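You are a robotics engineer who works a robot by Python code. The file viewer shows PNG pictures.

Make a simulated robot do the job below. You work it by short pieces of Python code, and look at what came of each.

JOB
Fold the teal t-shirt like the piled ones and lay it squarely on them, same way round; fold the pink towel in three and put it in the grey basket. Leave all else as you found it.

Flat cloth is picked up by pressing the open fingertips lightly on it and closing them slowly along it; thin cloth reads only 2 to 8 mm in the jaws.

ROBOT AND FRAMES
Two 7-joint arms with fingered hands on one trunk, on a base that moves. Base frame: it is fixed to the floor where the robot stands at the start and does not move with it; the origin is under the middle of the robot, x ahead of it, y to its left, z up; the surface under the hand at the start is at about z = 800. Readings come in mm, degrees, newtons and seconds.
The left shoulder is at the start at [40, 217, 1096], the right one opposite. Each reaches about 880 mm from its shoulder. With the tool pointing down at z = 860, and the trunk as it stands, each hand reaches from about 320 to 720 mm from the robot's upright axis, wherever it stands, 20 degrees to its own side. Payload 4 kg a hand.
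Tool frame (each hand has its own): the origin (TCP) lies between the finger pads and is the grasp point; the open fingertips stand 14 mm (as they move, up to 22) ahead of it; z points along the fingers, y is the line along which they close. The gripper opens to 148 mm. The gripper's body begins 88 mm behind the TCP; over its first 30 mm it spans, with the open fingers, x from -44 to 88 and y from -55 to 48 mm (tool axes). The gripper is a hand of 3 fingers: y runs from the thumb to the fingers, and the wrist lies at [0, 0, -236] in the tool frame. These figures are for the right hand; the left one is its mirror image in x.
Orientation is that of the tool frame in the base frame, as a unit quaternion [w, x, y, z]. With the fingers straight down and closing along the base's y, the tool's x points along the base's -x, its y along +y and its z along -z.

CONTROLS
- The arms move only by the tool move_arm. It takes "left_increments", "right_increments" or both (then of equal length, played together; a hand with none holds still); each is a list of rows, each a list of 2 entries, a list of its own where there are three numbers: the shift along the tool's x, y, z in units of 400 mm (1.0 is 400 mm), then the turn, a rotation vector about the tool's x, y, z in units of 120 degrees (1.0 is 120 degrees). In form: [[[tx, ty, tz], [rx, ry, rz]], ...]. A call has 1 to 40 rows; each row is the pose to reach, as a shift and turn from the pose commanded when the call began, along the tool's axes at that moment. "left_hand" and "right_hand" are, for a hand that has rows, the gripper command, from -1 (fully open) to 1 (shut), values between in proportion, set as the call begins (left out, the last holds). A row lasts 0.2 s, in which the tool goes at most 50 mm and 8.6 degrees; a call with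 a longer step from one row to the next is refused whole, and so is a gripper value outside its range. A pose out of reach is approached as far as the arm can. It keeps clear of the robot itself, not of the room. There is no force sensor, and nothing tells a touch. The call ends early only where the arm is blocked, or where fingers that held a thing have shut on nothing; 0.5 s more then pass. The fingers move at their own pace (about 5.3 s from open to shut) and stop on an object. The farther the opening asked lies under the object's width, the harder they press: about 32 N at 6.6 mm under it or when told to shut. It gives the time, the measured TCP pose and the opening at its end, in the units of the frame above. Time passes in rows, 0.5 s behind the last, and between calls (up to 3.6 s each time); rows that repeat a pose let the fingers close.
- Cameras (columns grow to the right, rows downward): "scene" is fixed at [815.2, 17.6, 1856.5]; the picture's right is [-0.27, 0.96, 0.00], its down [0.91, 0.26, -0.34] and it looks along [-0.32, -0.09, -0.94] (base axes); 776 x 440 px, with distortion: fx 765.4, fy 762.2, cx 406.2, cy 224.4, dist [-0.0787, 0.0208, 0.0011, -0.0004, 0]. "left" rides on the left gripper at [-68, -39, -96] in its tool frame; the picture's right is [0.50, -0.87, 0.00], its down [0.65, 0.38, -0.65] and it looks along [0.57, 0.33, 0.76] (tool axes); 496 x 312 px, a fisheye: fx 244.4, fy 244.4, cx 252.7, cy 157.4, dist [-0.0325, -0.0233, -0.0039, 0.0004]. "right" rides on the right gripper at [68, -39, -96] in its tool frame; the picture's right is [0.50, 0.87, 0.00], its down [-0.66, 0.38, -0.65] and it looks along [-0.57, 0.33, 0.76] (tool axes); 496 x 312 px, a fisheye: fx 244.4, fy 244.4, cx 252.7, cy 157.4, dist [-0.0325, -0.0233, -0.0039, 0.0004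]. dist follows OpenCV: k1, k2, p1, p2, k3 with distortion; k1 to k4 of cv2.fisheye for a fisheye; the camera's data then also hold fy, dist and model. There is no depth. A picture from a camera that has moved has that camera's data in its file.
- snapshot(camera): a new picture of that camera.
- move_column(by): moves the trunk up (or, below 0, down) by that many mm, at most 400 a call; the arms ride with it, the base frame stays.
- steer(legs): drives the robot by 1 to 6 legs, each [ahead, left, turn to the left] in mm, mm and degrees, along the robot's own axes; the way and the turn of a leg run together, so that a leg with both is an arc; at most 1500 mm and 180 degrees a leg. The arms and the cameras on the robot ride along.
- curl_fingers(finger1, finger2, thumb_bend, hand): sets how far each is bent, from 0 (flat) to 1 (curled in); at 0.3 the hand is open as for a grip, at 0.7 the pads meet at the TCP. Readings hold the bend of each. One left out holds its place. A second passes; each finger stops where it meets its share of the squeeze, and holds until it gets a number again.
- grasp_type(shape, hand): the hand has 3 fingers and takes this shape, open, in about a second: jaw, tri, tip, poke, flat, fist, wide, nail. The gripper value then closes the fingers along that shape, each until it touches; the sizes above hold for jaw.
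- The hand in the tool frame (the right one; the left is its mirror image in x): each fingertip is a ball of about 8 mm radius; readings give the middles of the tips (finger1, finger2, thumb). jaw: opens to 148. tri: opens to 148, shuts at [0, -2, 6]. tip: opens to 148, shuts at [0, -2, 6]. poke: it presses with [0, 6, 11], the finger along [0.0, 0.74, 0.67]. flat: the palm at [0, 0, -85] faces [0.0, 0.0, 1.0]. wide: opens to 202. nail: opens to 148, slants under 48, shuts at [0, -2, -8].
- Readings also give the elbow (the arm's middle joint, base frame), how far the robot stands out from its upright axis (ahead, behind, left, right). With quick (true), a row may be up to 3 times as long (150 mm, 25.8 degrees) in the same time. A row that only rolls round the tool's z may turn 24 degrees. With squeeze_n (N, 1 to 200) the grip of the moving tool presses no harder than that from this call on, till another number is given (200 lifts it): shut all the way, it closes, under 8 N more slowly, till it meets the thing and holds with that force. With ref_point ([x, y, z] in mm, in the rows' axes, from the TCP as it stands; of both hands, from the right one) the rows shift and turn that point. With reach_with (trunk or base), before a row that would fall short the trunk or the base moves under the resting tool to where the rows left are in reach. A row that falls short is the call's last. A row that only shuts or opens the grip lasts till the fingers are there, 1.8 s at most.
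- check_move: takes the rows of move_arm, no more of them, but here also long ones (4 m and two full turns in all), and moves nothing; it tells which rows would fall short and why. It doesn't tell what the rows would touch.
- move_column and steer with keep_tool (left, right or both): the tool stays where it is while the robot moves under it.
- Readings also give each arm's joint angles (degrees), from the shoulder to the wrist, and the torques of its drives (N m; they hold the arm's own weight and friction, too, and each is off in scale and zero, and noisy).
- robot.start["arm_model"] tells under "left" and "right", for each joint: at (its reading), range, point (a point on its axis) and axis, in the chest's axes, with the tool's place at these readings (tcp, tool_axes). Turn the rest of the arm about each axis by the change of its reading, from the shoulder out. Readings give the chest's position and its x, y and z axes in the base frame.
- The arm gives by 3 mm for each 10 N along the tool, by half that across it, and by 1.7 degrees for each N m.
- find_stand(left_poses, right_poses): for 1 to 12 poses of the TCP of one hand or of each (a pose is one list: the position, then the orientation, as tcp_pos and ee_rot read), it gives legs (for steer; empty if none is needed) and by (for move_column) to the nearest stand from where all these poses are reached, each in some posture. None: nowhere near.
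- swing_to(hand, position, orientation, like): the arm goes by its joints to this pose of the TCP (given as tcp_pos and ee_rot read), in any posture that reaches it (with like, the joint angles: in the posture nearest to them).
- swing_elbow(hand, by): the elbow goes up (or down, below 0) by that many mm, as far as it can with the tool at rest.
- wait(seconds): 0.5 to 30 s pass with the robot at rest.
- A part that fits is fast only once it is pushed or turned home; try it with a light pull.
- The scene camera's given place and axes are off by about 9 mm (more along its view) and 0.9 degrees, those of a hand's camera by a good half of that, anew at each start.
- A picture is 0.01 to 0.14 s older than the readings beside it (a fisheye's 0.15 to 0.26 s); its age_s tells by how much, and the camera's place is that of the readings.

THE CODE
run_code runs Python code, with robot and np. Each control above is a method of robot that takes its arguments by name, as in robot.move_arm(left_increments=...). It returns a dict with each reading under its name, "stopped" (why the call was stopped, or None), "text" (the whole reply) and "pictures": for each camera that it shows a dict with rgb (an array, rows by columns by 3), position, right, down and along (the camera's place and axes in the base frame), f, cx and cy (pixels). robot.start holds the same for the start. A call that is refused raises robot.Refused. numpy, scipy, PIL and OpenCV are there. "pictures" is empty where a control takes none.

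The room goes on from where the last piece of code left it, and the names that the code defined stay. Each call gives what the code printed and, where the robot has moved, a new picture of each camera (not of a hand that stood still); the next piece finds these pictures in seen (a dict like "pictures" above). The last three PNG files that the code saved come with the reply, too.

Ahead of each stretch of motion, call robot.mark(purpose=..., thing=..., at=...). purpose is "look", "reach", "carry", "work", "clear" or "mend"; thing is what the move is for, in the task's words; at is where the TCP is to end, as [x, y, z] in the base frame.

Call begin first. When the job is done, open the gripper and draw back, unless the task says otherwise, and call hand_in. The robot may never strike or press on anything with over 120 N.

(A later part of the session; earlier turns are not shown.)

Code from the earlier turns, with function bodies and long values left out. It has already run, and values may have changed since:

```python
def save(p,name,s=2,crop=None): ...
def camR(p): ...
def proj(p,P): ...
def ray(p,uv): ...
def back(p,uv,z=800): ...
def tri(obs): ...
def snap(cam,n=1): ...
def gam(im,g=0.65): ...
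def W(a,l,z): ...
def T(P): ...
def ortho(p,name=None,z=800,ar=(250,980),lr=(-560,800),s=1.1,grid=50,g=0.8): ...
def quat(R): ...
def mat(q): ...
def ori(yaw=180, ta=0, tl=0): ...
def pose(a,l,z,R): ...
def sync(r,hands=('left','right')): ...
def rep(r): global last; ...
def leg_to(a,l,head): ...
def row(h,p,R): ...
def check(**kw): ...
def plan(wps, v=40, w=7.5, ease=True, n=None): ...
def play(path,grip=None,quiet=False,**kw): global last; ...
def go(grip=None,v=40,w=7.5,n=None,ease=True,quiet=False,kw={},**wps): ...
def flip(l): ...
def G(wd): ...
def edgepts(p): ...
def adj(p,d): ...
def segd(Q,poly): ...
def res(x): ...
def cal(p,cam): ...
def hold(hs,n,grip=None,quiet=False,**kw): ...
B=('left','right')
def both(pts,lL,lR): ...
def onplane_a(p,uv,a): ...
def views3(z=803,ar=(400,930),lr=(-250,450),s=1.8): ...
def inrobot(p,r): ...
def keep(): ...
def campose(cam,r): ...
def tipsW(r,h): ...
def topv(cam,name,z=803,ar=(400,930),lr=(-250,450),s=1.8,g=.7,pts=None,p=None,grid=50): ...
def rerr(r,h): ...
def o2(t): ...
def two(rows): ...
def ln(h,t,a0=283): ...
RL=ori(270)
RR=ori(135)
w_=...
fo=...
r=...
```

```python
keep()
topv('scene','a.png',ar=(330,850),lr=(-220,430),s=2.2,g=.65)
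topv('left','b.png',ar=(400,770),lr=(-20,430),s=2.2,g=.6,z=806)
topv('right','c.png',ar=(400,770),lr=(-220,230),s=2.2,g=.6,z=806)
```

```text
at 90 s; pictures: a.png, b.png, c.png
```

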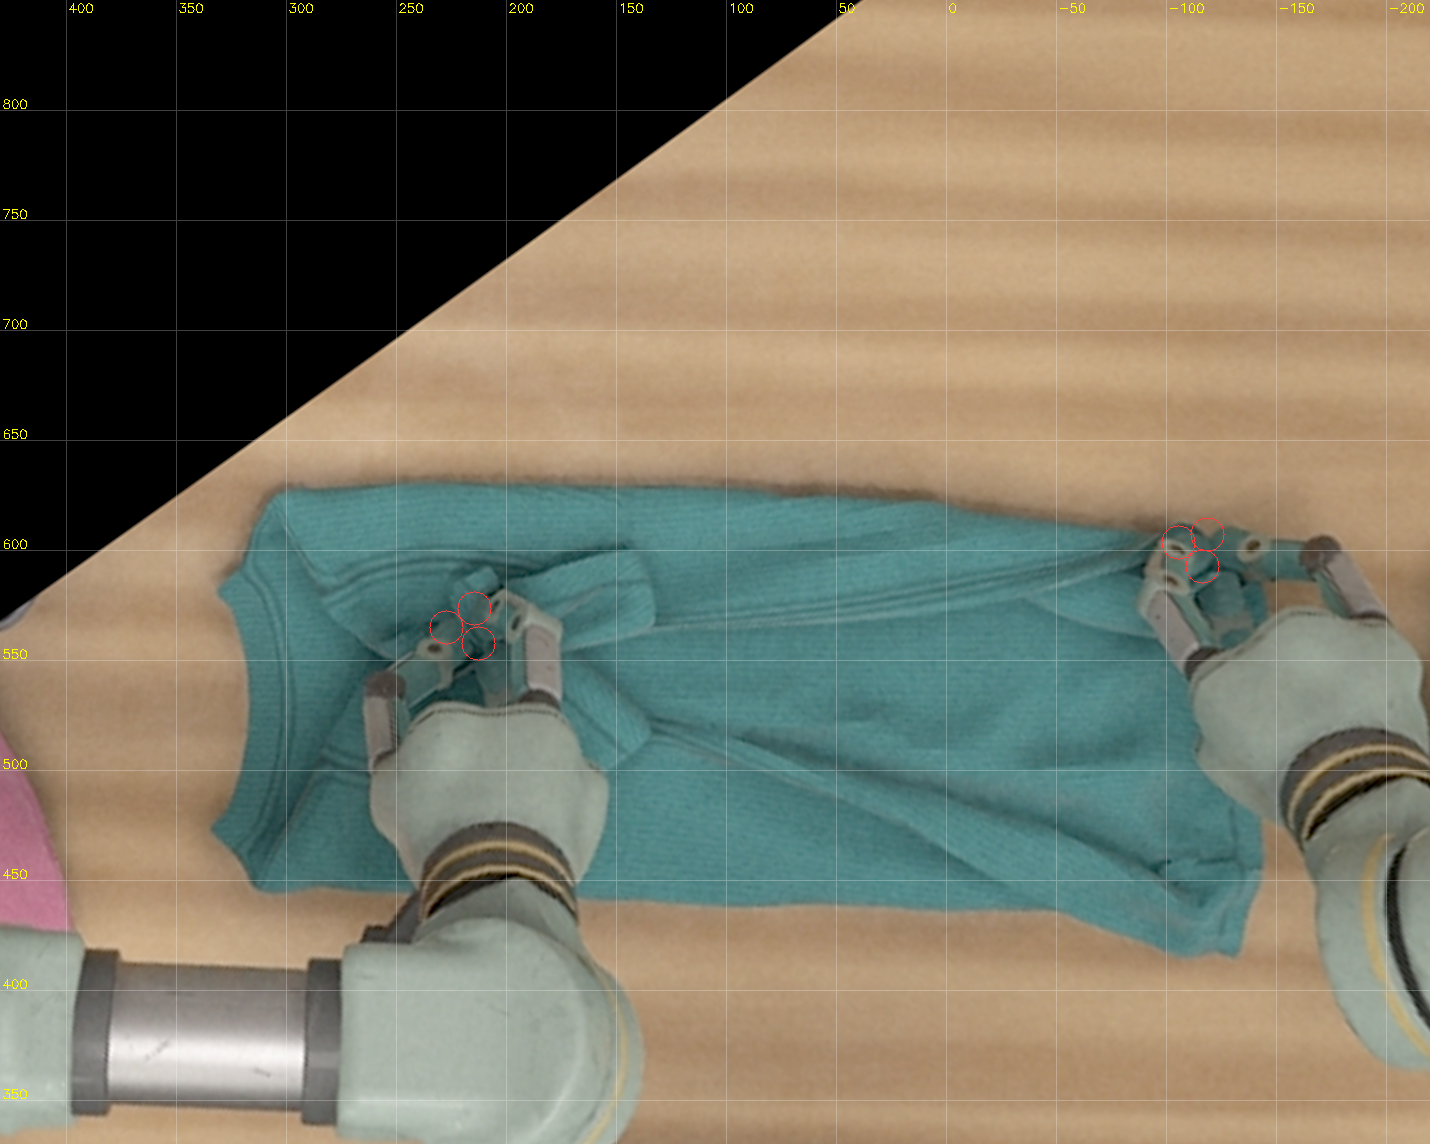

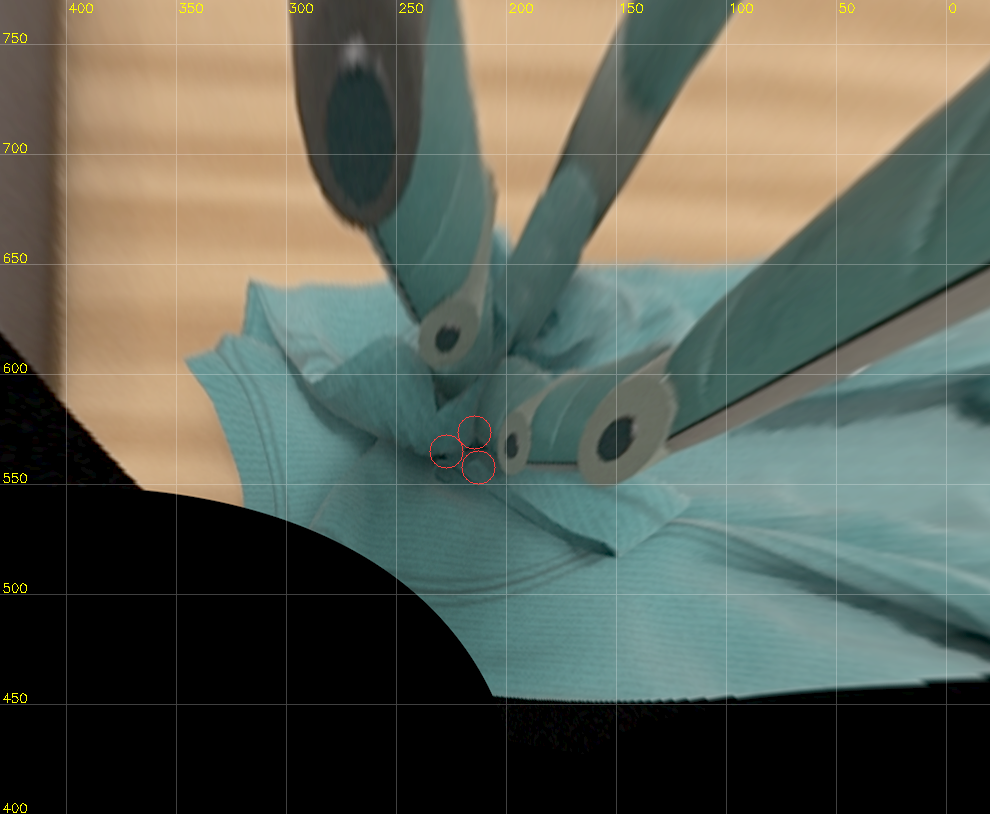

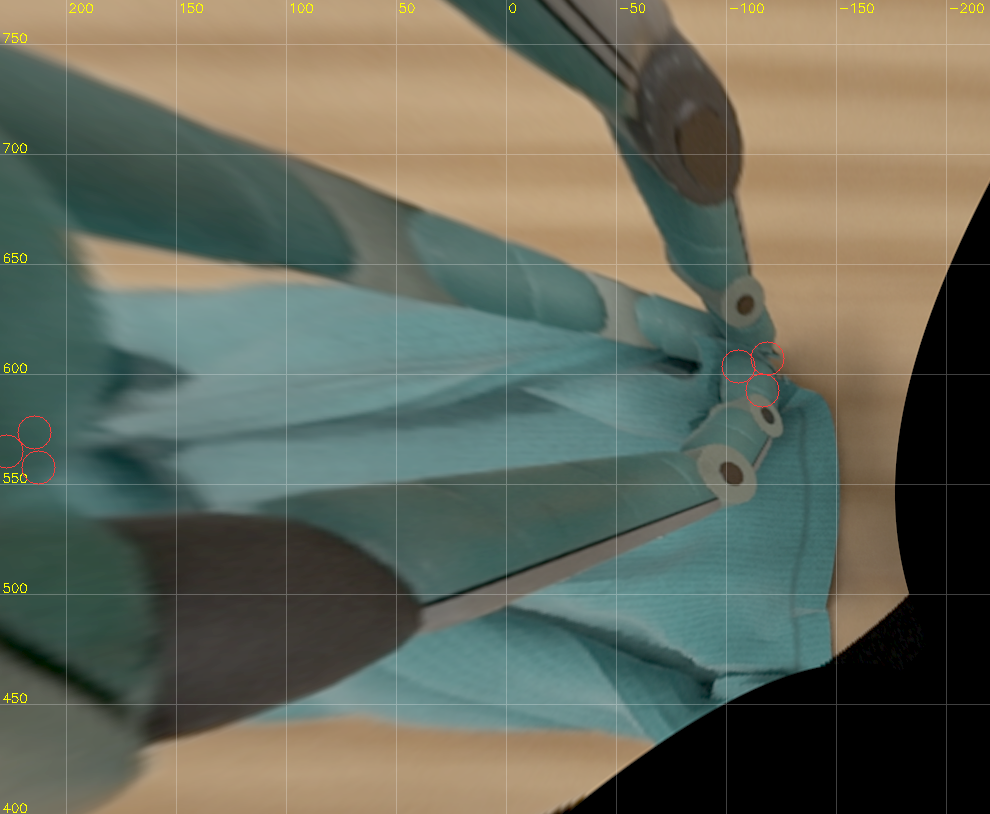

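```python
r=go(left=[(556,218,834,ori(270,28))],right=[(586,-116,829,ori(135,30))],v=7,ease=False,quiet=True)
robot.mark(purpose='clear',thing='teal t-shirt',at=W(545,218,880).tolist())
r=go(left=[(553,218,842,ori(270,28))],right=[(583,-116,836,ori(135,30))],grip=G(44),n=7,ease=False,quiet=True)
r=go(left=[(545,215,870,ori(270,22)),(560,170,915,ori(235,8))],right=[(572,-116,866,ori(138,24)),(490,-140,905,ori(170,8))],v=[18,30])
```

```text
t 96.0 stopped None base [109.6, 77.2, -19.3] chest z 1095.3
  left [560.  170.3 915. ] err [-0.   0.3  0. ] 0.1 w 44.5 bend [0.58, 0.58, 0.58] tips [[531.0, 173.0, 905.0], [572.0, 144.0, 911.0], [577.0, 195.0, 912.0]]
     j [96.4, 23.6, -88.2, 107.2, -127.6, 111.5, 102.2] tq [18.7, -1.58, 5.96, -1.04, -0.43, -0.15, 0.15] elb [ 463.  444. 1136.]
  right [ 488.8 -140.3  904.7] err [-1.2 -0.3 -0.3] 0.3 w 44.1 bend [0.58, 0.58, 0.58] tips [[471.0, -164.0, 896.0], [479.0, -113.0, 897.0], [519.0, -145.0, 903.0]]
     j [100.5, 56.7, -93.7, 129.7, -123.9, 106.3, 49.0] tq [19.41, -2.25, 6.14, -2.87, -0.12, 0.0, -0.28] elb [ 340. -397. 1135.]
at 96 s; pictures: scene, right, left
```

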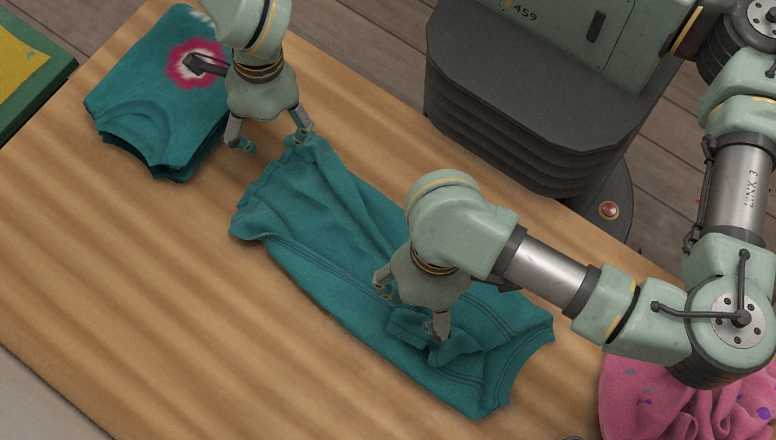

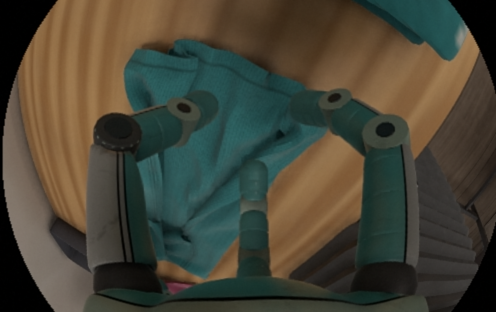

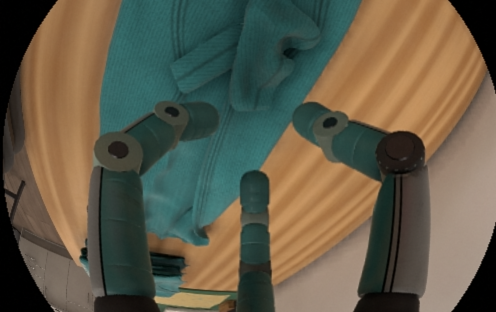

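```python
keep()
topv('scene','a.png',ar=(330,750),lr=(-220,430),s=2.2,g=.65,z=806)
topv('left','b.png',ar=(380,700),lr=(-200,400),s=2.2,g=.6,z=806)
topv('right','c.png',ar=(380,700),lr=(-220,230),s=2.6,g=.6,z=806)
```

```text
at 96 s; pictures: a.png, b.png, c.png
```

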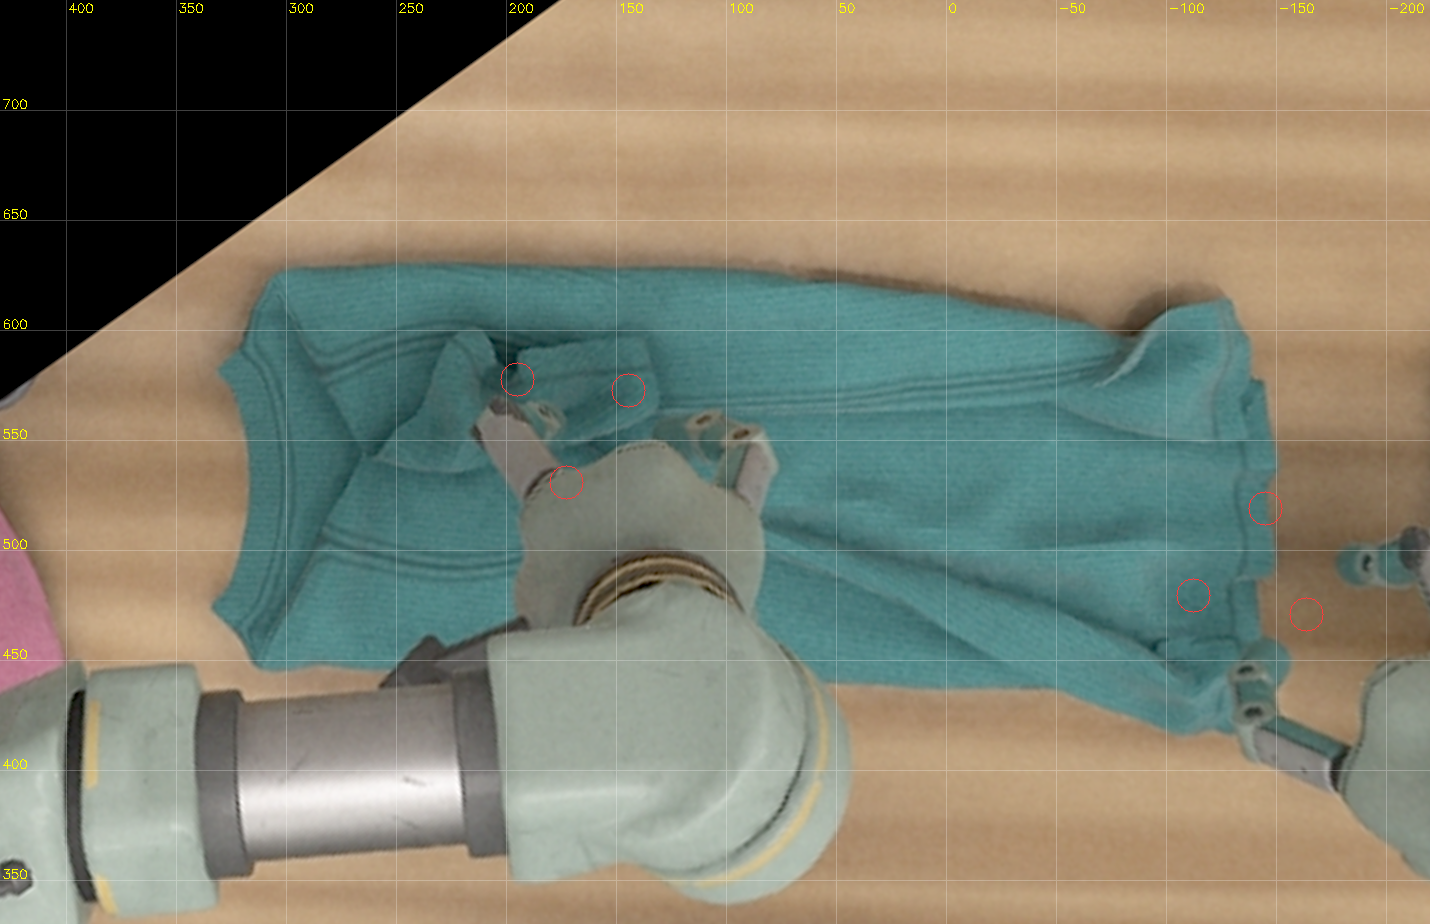

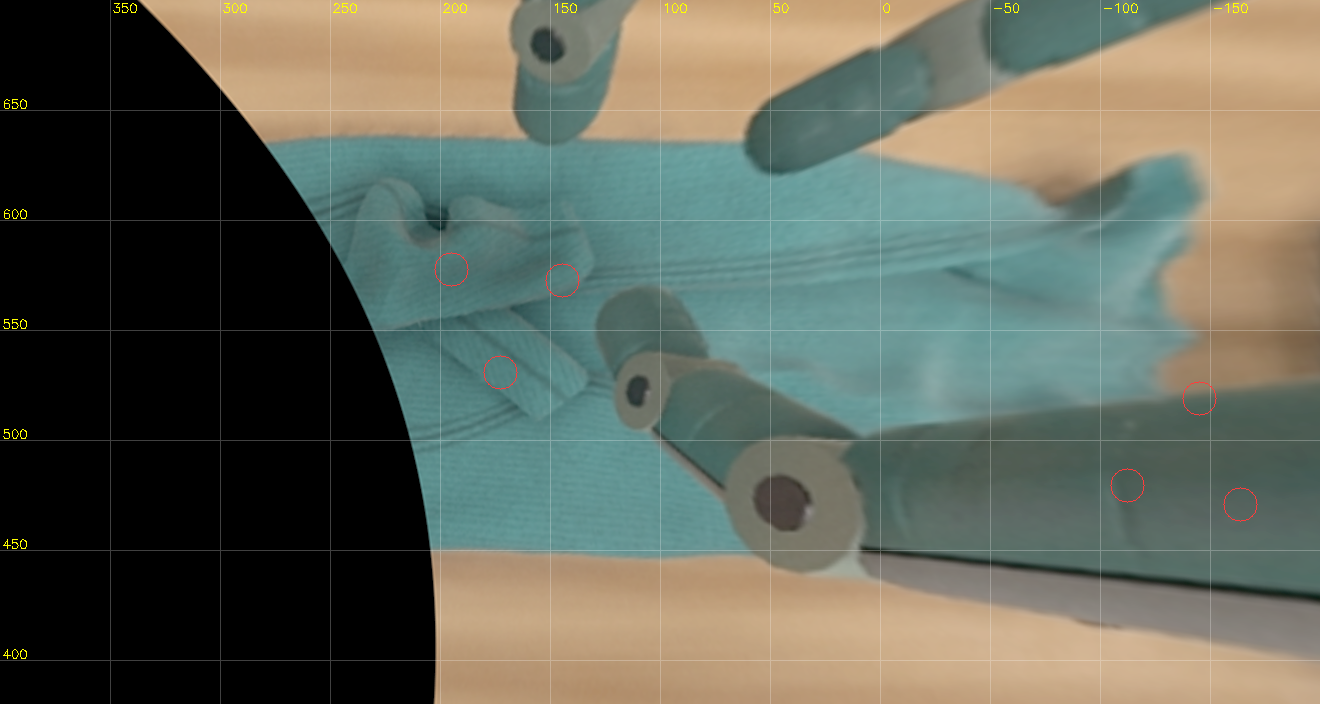

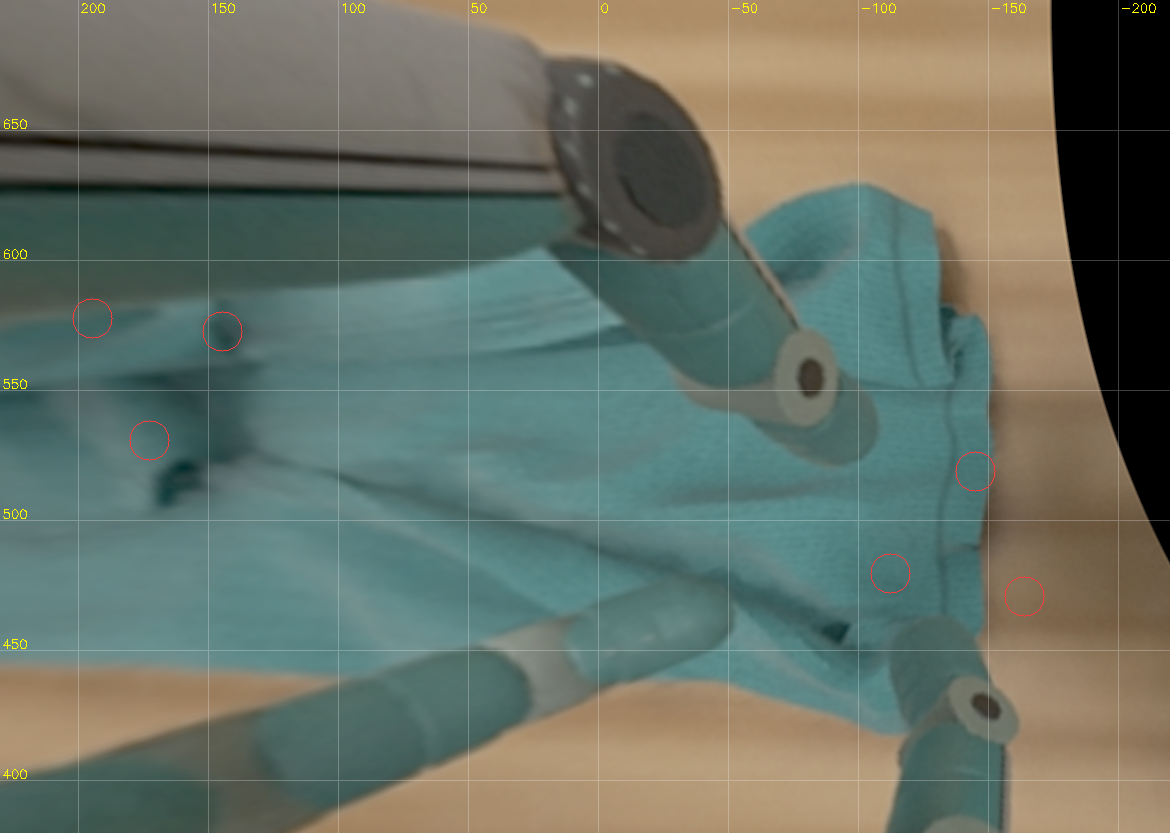

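```python
def pix(cam,a,l,z=806,p=None): return proj(cal(p or seen[cam],cam),W(a,l,z))
def tri2(c1,q1,c2,q2,z=806):
    X,e=tri([(cal(seen[c1],c1),pix(c1,*q1,z)),(cal(seen[c2],c2),pix(c2,*q2,z))]);return T(X).round(0),e
print(tri2('scene',(599,214),'left',(618,224)))
print(tri2('scene',(594,138),'left',(610,145)))
print(tri2('scene',(614,-126),'right',(619,-128)))
lc2=snap('left',4);sc2=snap('scene',4)
save(gam(lc2['rgb'],.55),'a.png',6,(140,0,380,140))
save(gam(sc2['rgb'],.55),'b.png',7,(360,270,560,430))
print(T(seen['left']['position']))
```

```text
(array([604., 221., 836.]), [array([3.2, 2.4]), array([-3.2,  5.7])])
(array([600., 146., 822.]), [array([2.1, 4.6]), array([-5.9,  5. ])])
(array([ 616., -127.,  808.]), [array([-1.8,  0.2]), array([1.5, 1.8])])
[ 517.02258271  241.24091479 1005.6       ]
at 96 s; pictures: a.png, b.png
```

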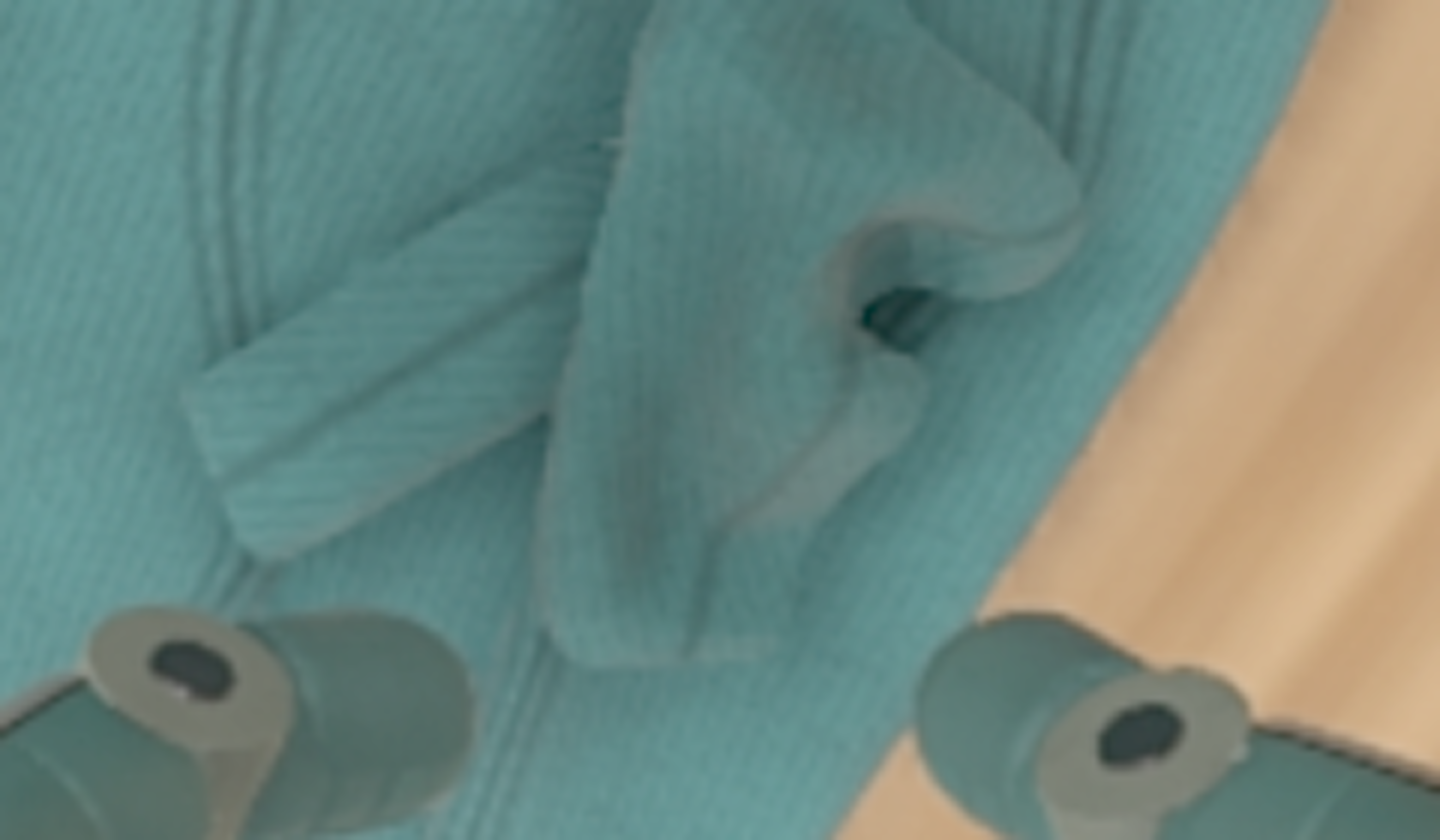

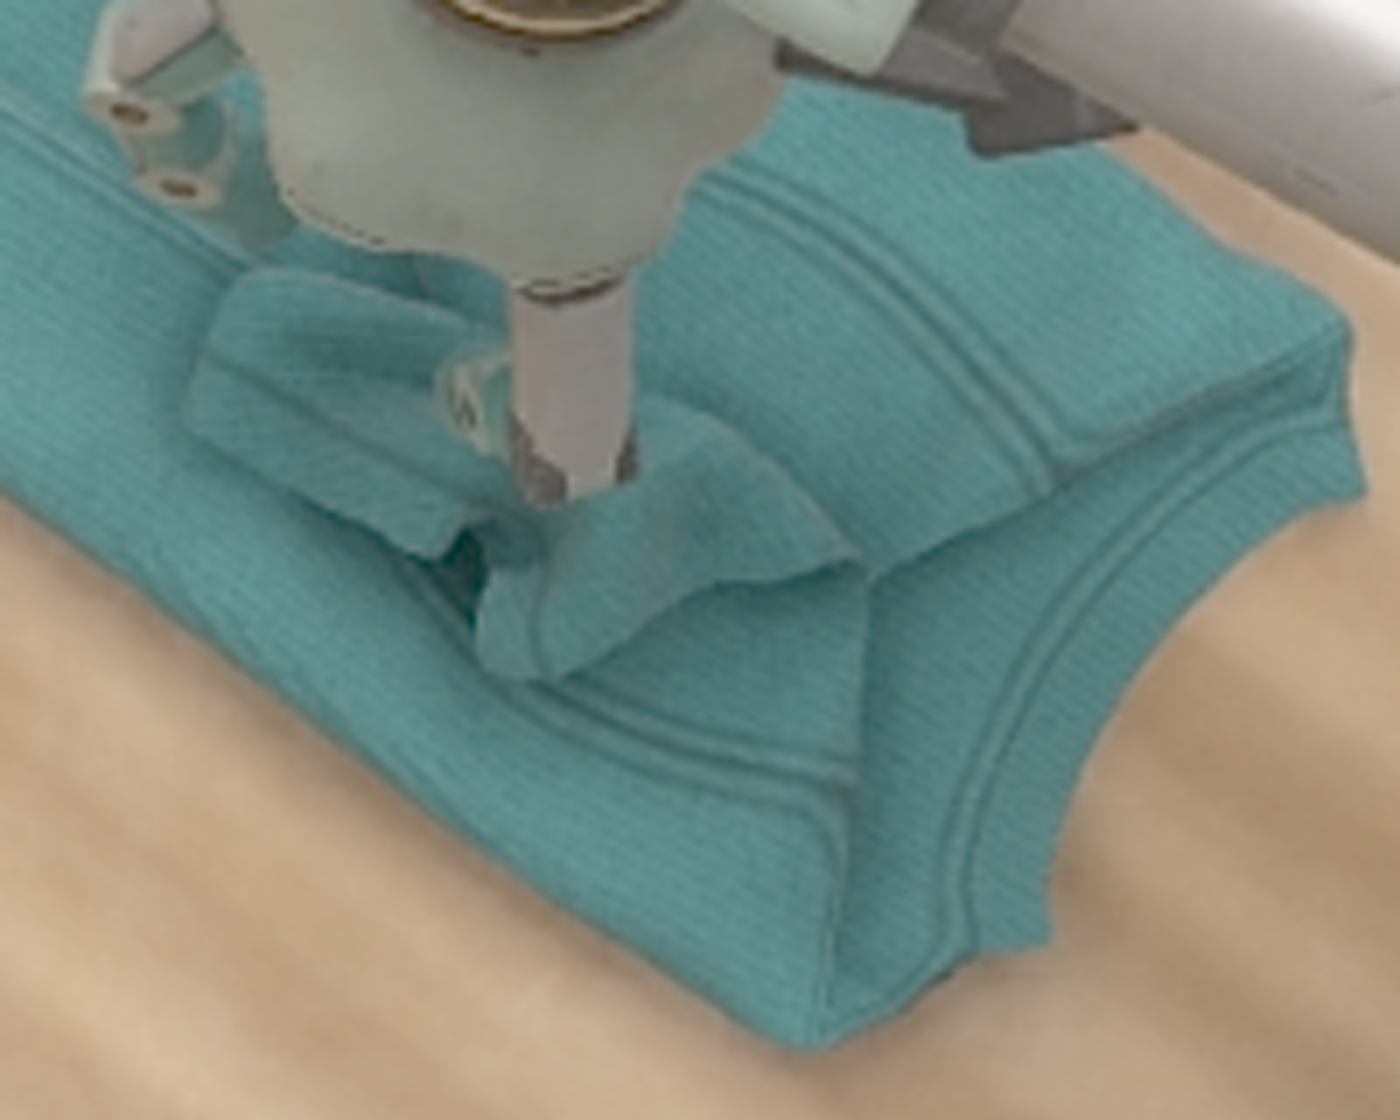

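```python
robot.mark(purpose='work',thing='teal t-shirt',at=W(520,196,842).tolist())
Rb=ori(180,15)
r=go(left=[(620,190,885,ori(200,13)),(645,196,850,Rb),(636,196,836,Rb),(585,196,838,Rb),(545,196,843,Rb),(515,196,845,Rb),(500,192,875,Rb)],v=[35,25,14,16,16,16,20])
```

```text
t 100.2 stopped None base [109.6, 77.2, -19.3] chest z 1095.3
  left [499.5 191.7 874.8] err [-0.5 -0.3 -0.2] 0.1 w 44.5 bend [0.58, 0.58, 0.58] tips [[486.0, 218.0, 865.0], [487.0, 167.0, 865.0], [529.0, 192.0, 877.0]]
     j [98.5, 27.7, -98.2, 128.5, -133.7, 102.5, 69.8] tq [17.23, -1.53, 6.25, -1.26, -0.37, -0.13, 0.06] elb [ 452.  469. 1142.]
  right [ 489.6 -140.5  905. ] err [-0.4 -0.5  0. ] 0.3 w 44.1 bend [0.58, 0.58, 0.58] tips [[471.0, -164.0, 896.0], [480.0, -113.0, 897.0], [520.0, -145.0, 903.0]]
     j [100.5, 56.6, -93.7, 129.5, -123.9, 106.3, 48.9] tq [18.33, -1.85, 6.67, -2.38, -0.19, -0.05, -0.17] elb [ 341. -397. 1136.]
at 100 s; pictures: scene, left
```

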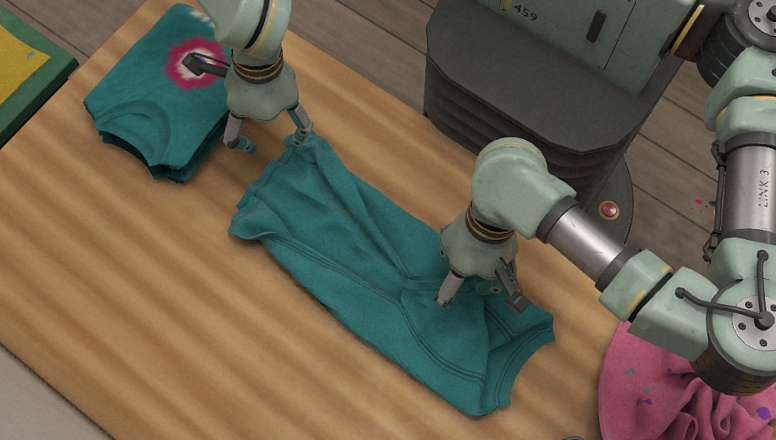

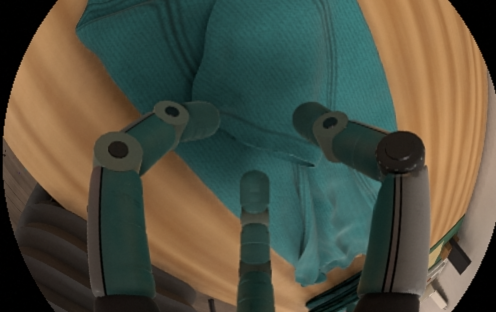

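```python
keep()
topv('scene','a.png',ar=(330,750),lr=(-220,430),s=2.2,g=.65,z=806)
def oo(yaw,ta,tl): return ori(yaw,ta,tl)
def hf(rows): return dict(left=[(aL,l,z,ori(145,-ta,tl)) for aL,aR,l,z,ta,tl in rows],right=[(aR,l,z,ori(185,ta,tl)) for aL,aR,l,z,ta,tl in rows])
rows=[(590,432,-125,860,4,0),(585,435,-125,815,4,0),(572,446,-115,815,4,0),(575,449,-80,900,6,0),(590,464,60,1000,6,-15),(597,471,200,940,6,-35),(600,474,255,835,6,-45)]
check(**hf(rows));
```

```text
left hand would fall short: row 1, 2, 3, 4 (row 1: joint 2 at its end (1 is at the shoulder); short by 36.0 mm and 4.0 degrees; another posture of the arm reaches the last pose; with reach_with the robot looks for a place from which the rows are in reach)
right hand would fall short: row 7 (row 7: joint 2, 6 at its end (1 is at the shoulder); short by 108.0 mm and 9.0 degrees; no clear posture reaches the last pose from here; it does with the base 141.0 mm ahead and 141.0 to the left and the trunk moved by -150.0; with reach_with the robot looks for a place from which the rows are in reach)
left fingertips at the last pose, as now bent (base frame): [[657.0, 58.0, 810.0], [621.0, 41.0, 842.0], [668.0, 18.0, 841.0]]
right fingertips at the last pose, as now bent (base frame): [[511.0, 66.0, 848.0], [520.0, 101.0, 811.0], [559.0, 73.0, 831.0]]
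at 100 s; pictures: scene, a.png
```

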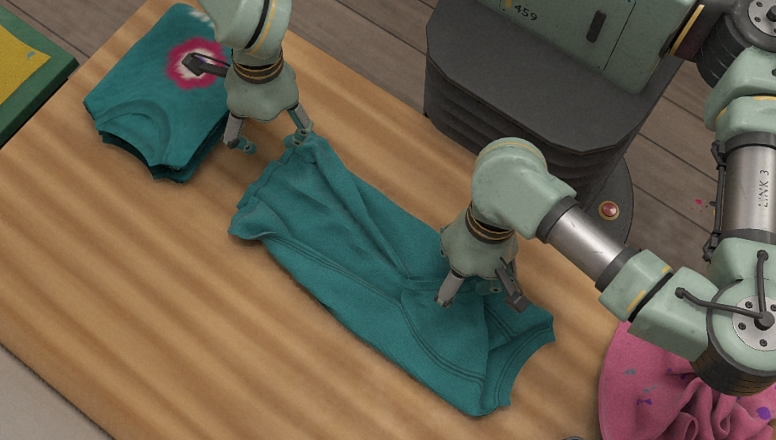

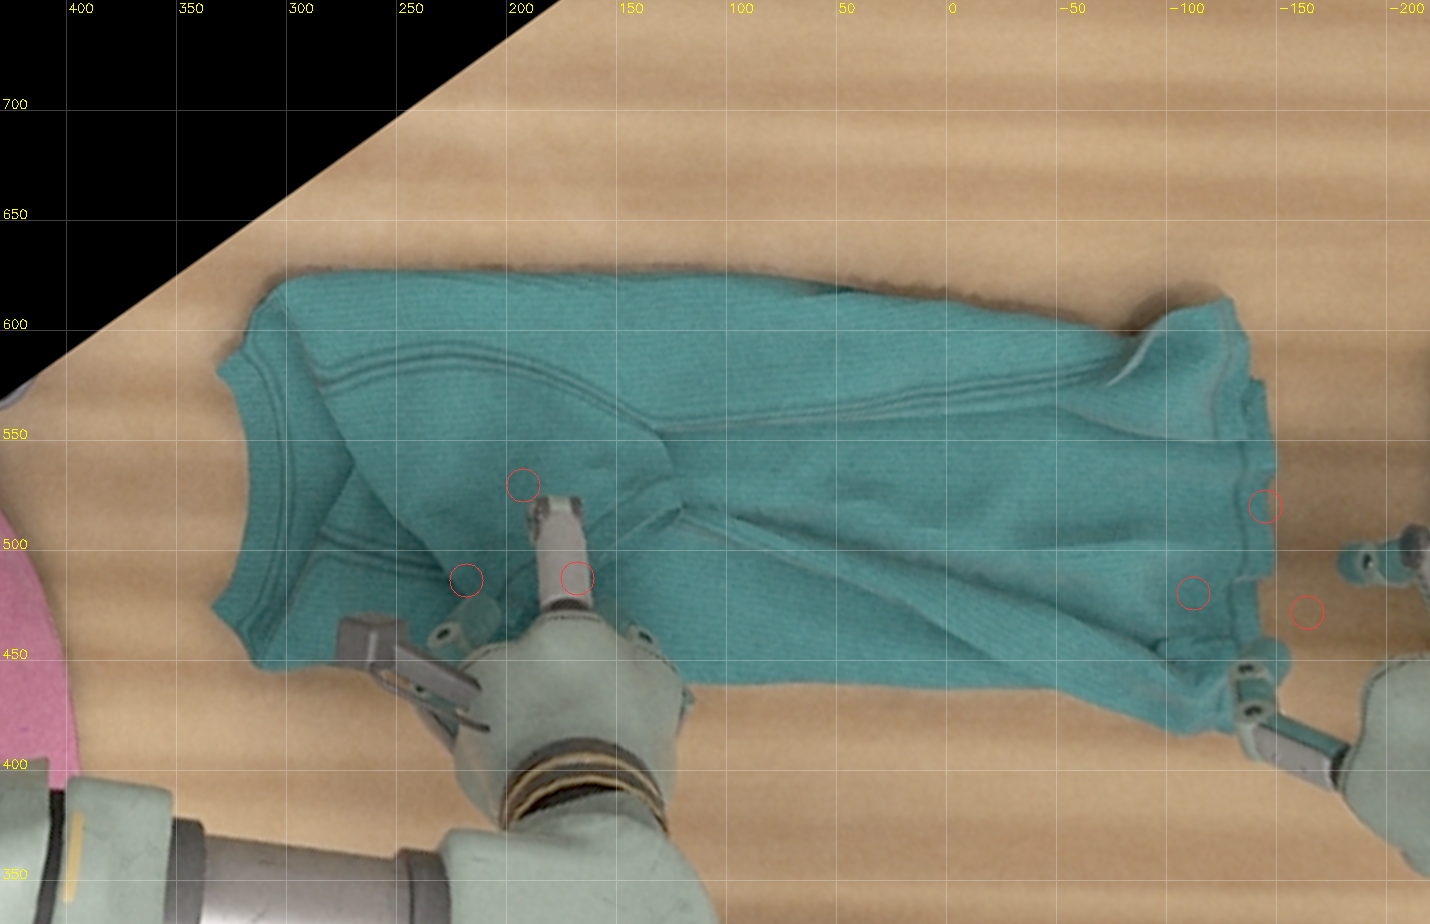

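```python
robot.mark(purpose='reach',thing='teal t-shirt',at=W(585,-122,816).tolist())
r=robot.steer(legs=[[-4,-75,0]]);sync(r);rep(r)
rows=[(590,432,-122,860,4,0),(585,435,-122,815,4,0),(572,446,-112,815,4,0),(572,446,-165,835,5,-18),(575,449,-120,920,6,-12),(588,462,20,1000,6,-12),(597,471,150,935,6,-15),(600,474,205,835,6,-15)]
check(**hf(rows));
```

```text
t 102.0 stopped None base [86.3, 6.9, -19.3] chest z 1095.3
  left [496.2 117.7 874.9] err [0. 0. 0.] 0.0 w 44.5 bend [0.58, 0.58, 0.58] tips [[483.0, 144.0, 865.0], [484.0, 93.0, 865.0], [526.0, 118.0, 877.0]]
     j [98.5, 27.8, -98.2, 128.5, -133.7, 102.5, 69.7] tq [16.5, -1.43, 5.87, -1.1, -0.43, -0.13, 0.1] elb [ 448.  394. 1142.]
  right [ 486.  -214.6  905.2] err [0. 0. 0.] 0.0 w 43.9 bend [0.58, 0.58, 0.58] tips [[468.0, -238.0, 897.0], [477.0, -187.0, 897.0], [516.0, -219.0, 904.0]]
     j [100.5, 56.6, -93.7, 129.5, -123.9, 106.3, 48.9] tq [19.28, -0.51, 6.5, -2.25, -0.2, -0.11, -0.23] elb [ 338. -472. 1136.]
every row is in reach
left fingertips at the last pose, as now bent (base frame): [[644.0, 20.0, 822.0], [604.0, -8.0, 835.0], [650.0, -31.0, 832.0]]
right fingertips at the last pose, as now bent (base frame): [[494.0, 14.0, 835.0], [506.0, 63.0, 821.0], [544.0, 28.0, 831.0]]
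at 102 s; pictures: scene, right, left
```

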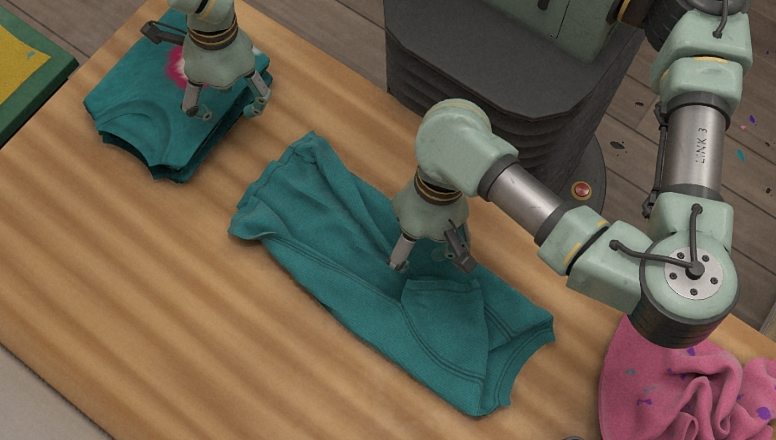

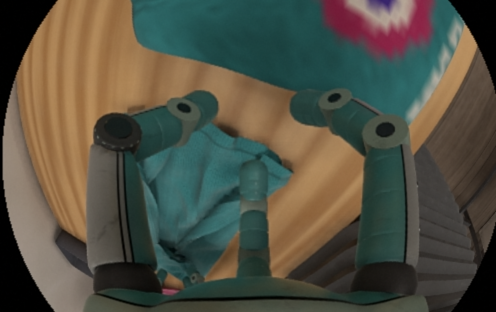

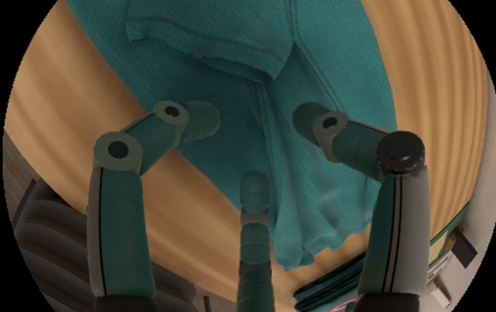

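```python
keep()
def hf(rows): return dict(left=[(aL,l,z,ori(145,-ta,tl)) for aL,aR,l,z,ta,tl in rows],right=[(aR,l,z,ori(172,ta,tl)) for aL,aR,l,z,ta,tl in rows])
r=go(left=[(560,-20,885,ori(160,3)),(579,-126,850,ori(145,-3))],right=[(452,-165,890,ori(172,5)),(438,-127,850,ori(172,3))],v=35)
```

```text
t 104.4 stopped None base [86.4, 7.0, -19.3] chest z 1095.3
  left [ 579.4 -127.1  850.1] err [ 0.4 -1.1  0.1] 0.1 w 44.5 bend [0.58, 0.58, 0.58] tips [[581.0, -97.0, 844.0], [553.0, -139.0, 845.0], [603.0, -144.0, 843.0]]
     j [94.6, -16.1, -101.2, 53.2, -107.4, 100.8, 1.6] tq [19.7, -0.6, 5.26, -1.46, -0.13, -0.19, 0.09] elb [ 457.  120. 1118.]
  right [ 437.9 -127.6  849.6] err [-0.1 -0.6 -0.4] 0.2 w 43.9 bend [0.58, 0.58, 0.58] tips [[420.0, -152.0, 843.0], [427.0, -100.0, 842.0], [468.0, -132.0, 845.0]]
     j [91.2, 41.8, -93.5, 135.3, -128.4, 106.5, 67.8] tq [19.94, 0.85, 6.31, -1.58, -0.12, -0.1, -0.24] elb [ 407. -404. 1101.]
at 104 s; pictures: scene, right, left
```

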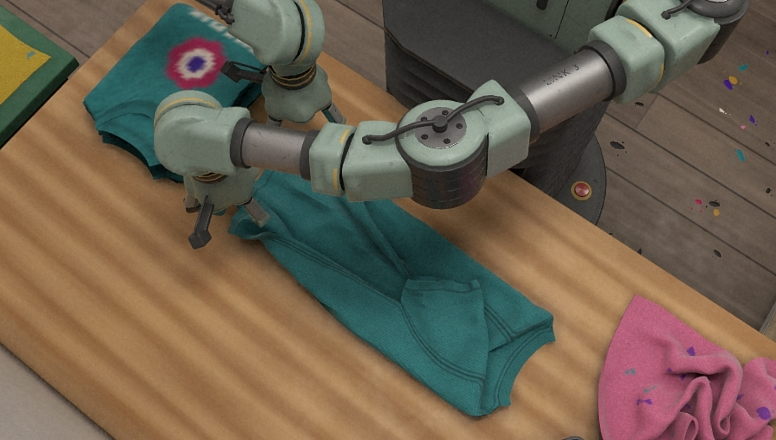

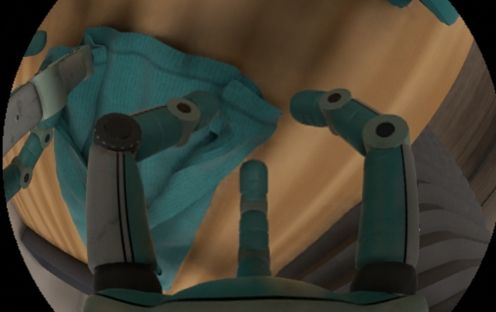

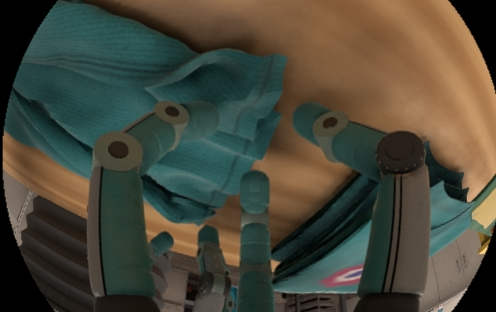

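```python
keep()
topv('left','b.png',ar=(380,700),lr=(-220,130),s=2.6,g=.6,z=806)
topv('right','c.png',ar=(360,680),lr=(-220,130),s=2.6,g=.6,z=806)
```

```text
at 104 s; pictures: b.png, c.png
```

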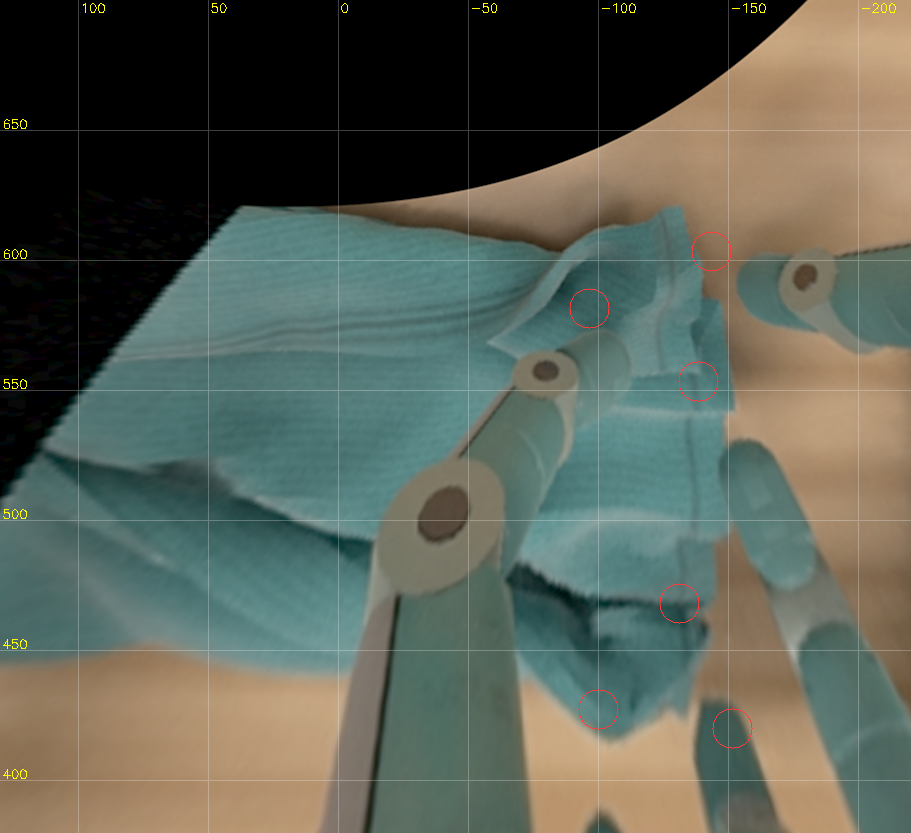

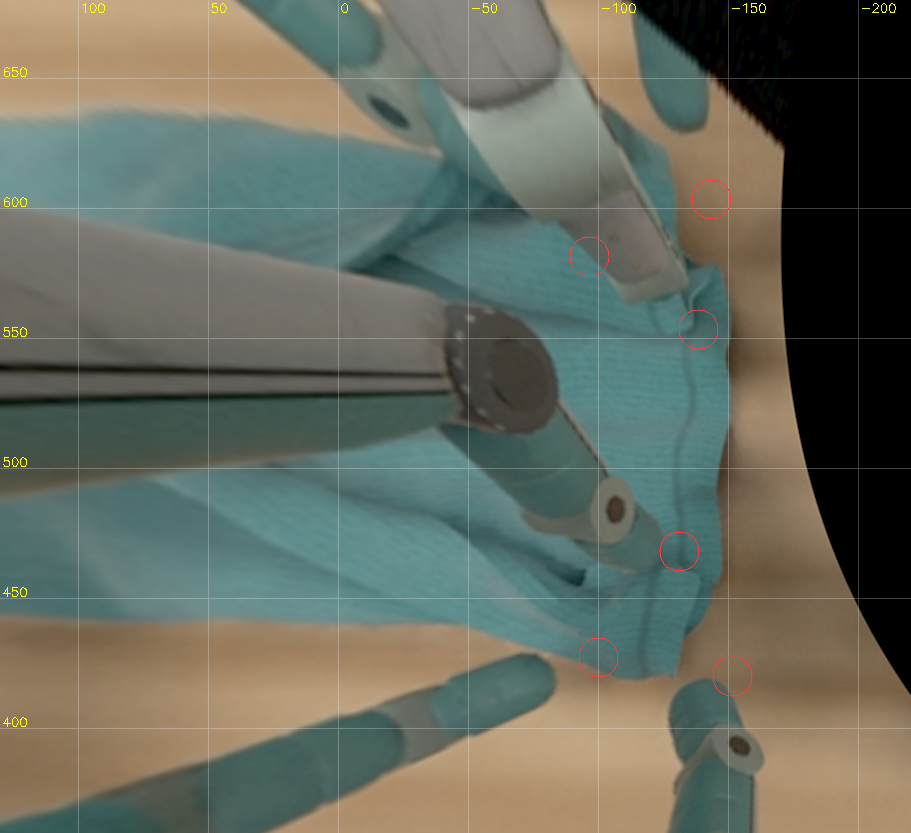

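```python
r=go(left=[(581,-124,828,ori(145,-2)),(581,-124,813.5,ori(145,-2))],right=[(440,-123,828,ori(172,1)),(440,-123,813.5,ori(172,1))],v=[16,7],ease=False)
r=go(left=[(574,-117,813.5,ori(145,-2))],right=[(448,-116,813.5,ori(172,1))],grip=1,n=7,ease=False,quiet=True)
r=hold(B,1,grip=1)
```

```text
t 105.6 stopped None base [86.4, 7.0, -19.3] chest z 1095.5
  left [ 581.6 -124.7  818. ] err [ 0.6 -0.7  4.5] 0.4 w 45.4 bend [0.59, 0.58, 0.58] tips [[583.0, -96.0, 814.0], [555.0, -136.0, 813.0], [606.0, -141.0, 811.0]]
     j [91.3, -16.3, -102.7, 52.9, -109.1, 97.6, 3.3] tq [15.1, -2.36, 2.93, -0.81, 0.27, -0.37, 0.04] elb [ 457.  120. 1098.]
  right [ 439.4 -122.9  815.9] err [-0.6  0.1  2.4] 0.3 w 44.2 bend [0.58, 0.58, 0.58] tips [[421.0, -147.0, 809.0], [428.0, -95.0, 809.0], [469.0, -127.0, 811.0]]
     j [86.8, 41.0, -95.6, 132.3, -130.9, 103.8, 67.2] tq [18.24, 1.85, 4.95, -1.31, -0.14, -0.01, -0.24] elb [ 409. -400. 1077.]
t 108.3 stopped None base [86.4, 7.0, -19.3] chest z 1095.3
  left [ 574.4 -118.7  816.8] err [ 0.4 -1.7  3.3] 0.2 w 6.6 bend [0.71, 0.7, 0.7] tips [[576.0, -106.0, 817.0], [565.0, -118.0, 812.0], [578.0, -121.0, 811.0]]
     j [91.4, -14.0, -102.1, 57.9, -109.5, 96.7, 6.4] tq [15.9, -0.19, 2.28, -1.37, -0.51, -0.07, 0.08] elb [ 462.  133. 1098.]
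  right [ 448.5 -116.6  815.7] err [ 0.5 -0.6  2.2] 0.5 w 2.9 bend [0.7, 0.69, 0.69] tips [[443.0, -121.0, 809.0], [445.0, -107.0, 810.0], [458.0, -118.0, 811.0]]
     j [86.9, 39.6, -95.5, 130.4, -130.9, 103.8, 66.8] tq [17.77, 0.36, 4.34, -0.02, 0.48, 0.16, -0.13] elb [ 415. -393. 1077.]
at 108 s; pictures: scene, right, left
```

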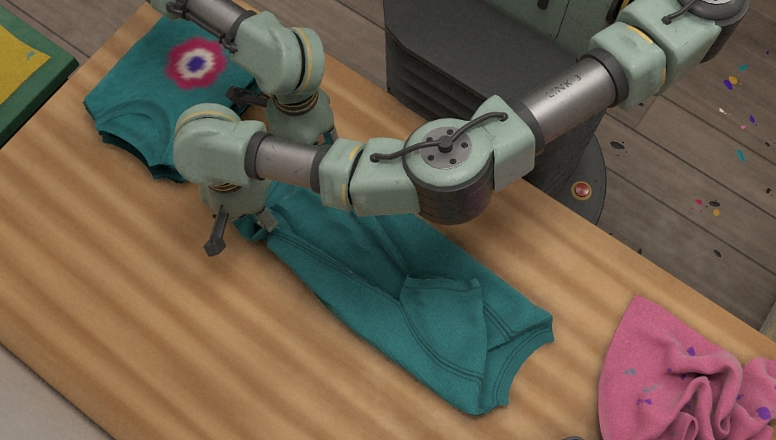

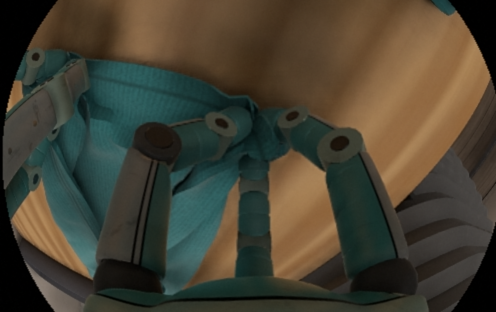

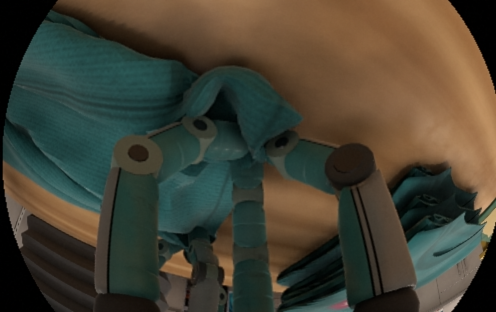

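```python
keep()
rows=[(582,456,-140,826,3,-8),(590,464,-172,836,4,-18),(591,465,-135,920,5,-14),(594,468,-50,995,5,-12),(597,471,45,1012,5,-12),(598,472,140,965,5,-13),(598,472,195,890,5,-15),(598,472,212,850,5,-15)]
r=check(**hf(rows+[(598,472,230,840,5,-15)]))
robot.mark(purpose='work',thing='teal t-shirt',at=W(598,215,840).tolist())
if r['text'].startswith('every'): r=go(**hf(rows[:7]),v=[14,18,25,30,30,30,25])
```

```text
right hand would fall short: row 8, 9 (row 8: joint 2 at its end (1 is at the shoulder); short by 6.0 mm and 0.0 degrees; no clear posture reaches the last pose from here; it does with the base 71.0 mm ahead and 71.0 to the left and the trunk moved by 150.0; with reach_with the robot looks for a place from which the rows are in reach)
left fingertips at the last pose, as now bent (base frame): [[645.0, 30.0, 838.0], [630.0, 21.0, 835.0], [642.0, 14.0, 836.0]]
right fingertips at the last pose, as now bent (base frame): [[514.0, 56.0, 834.0], [520.0, 69.0, 832.0], [530.0, 55.0, 835.0]]
at 108 s; pictures: scene
```

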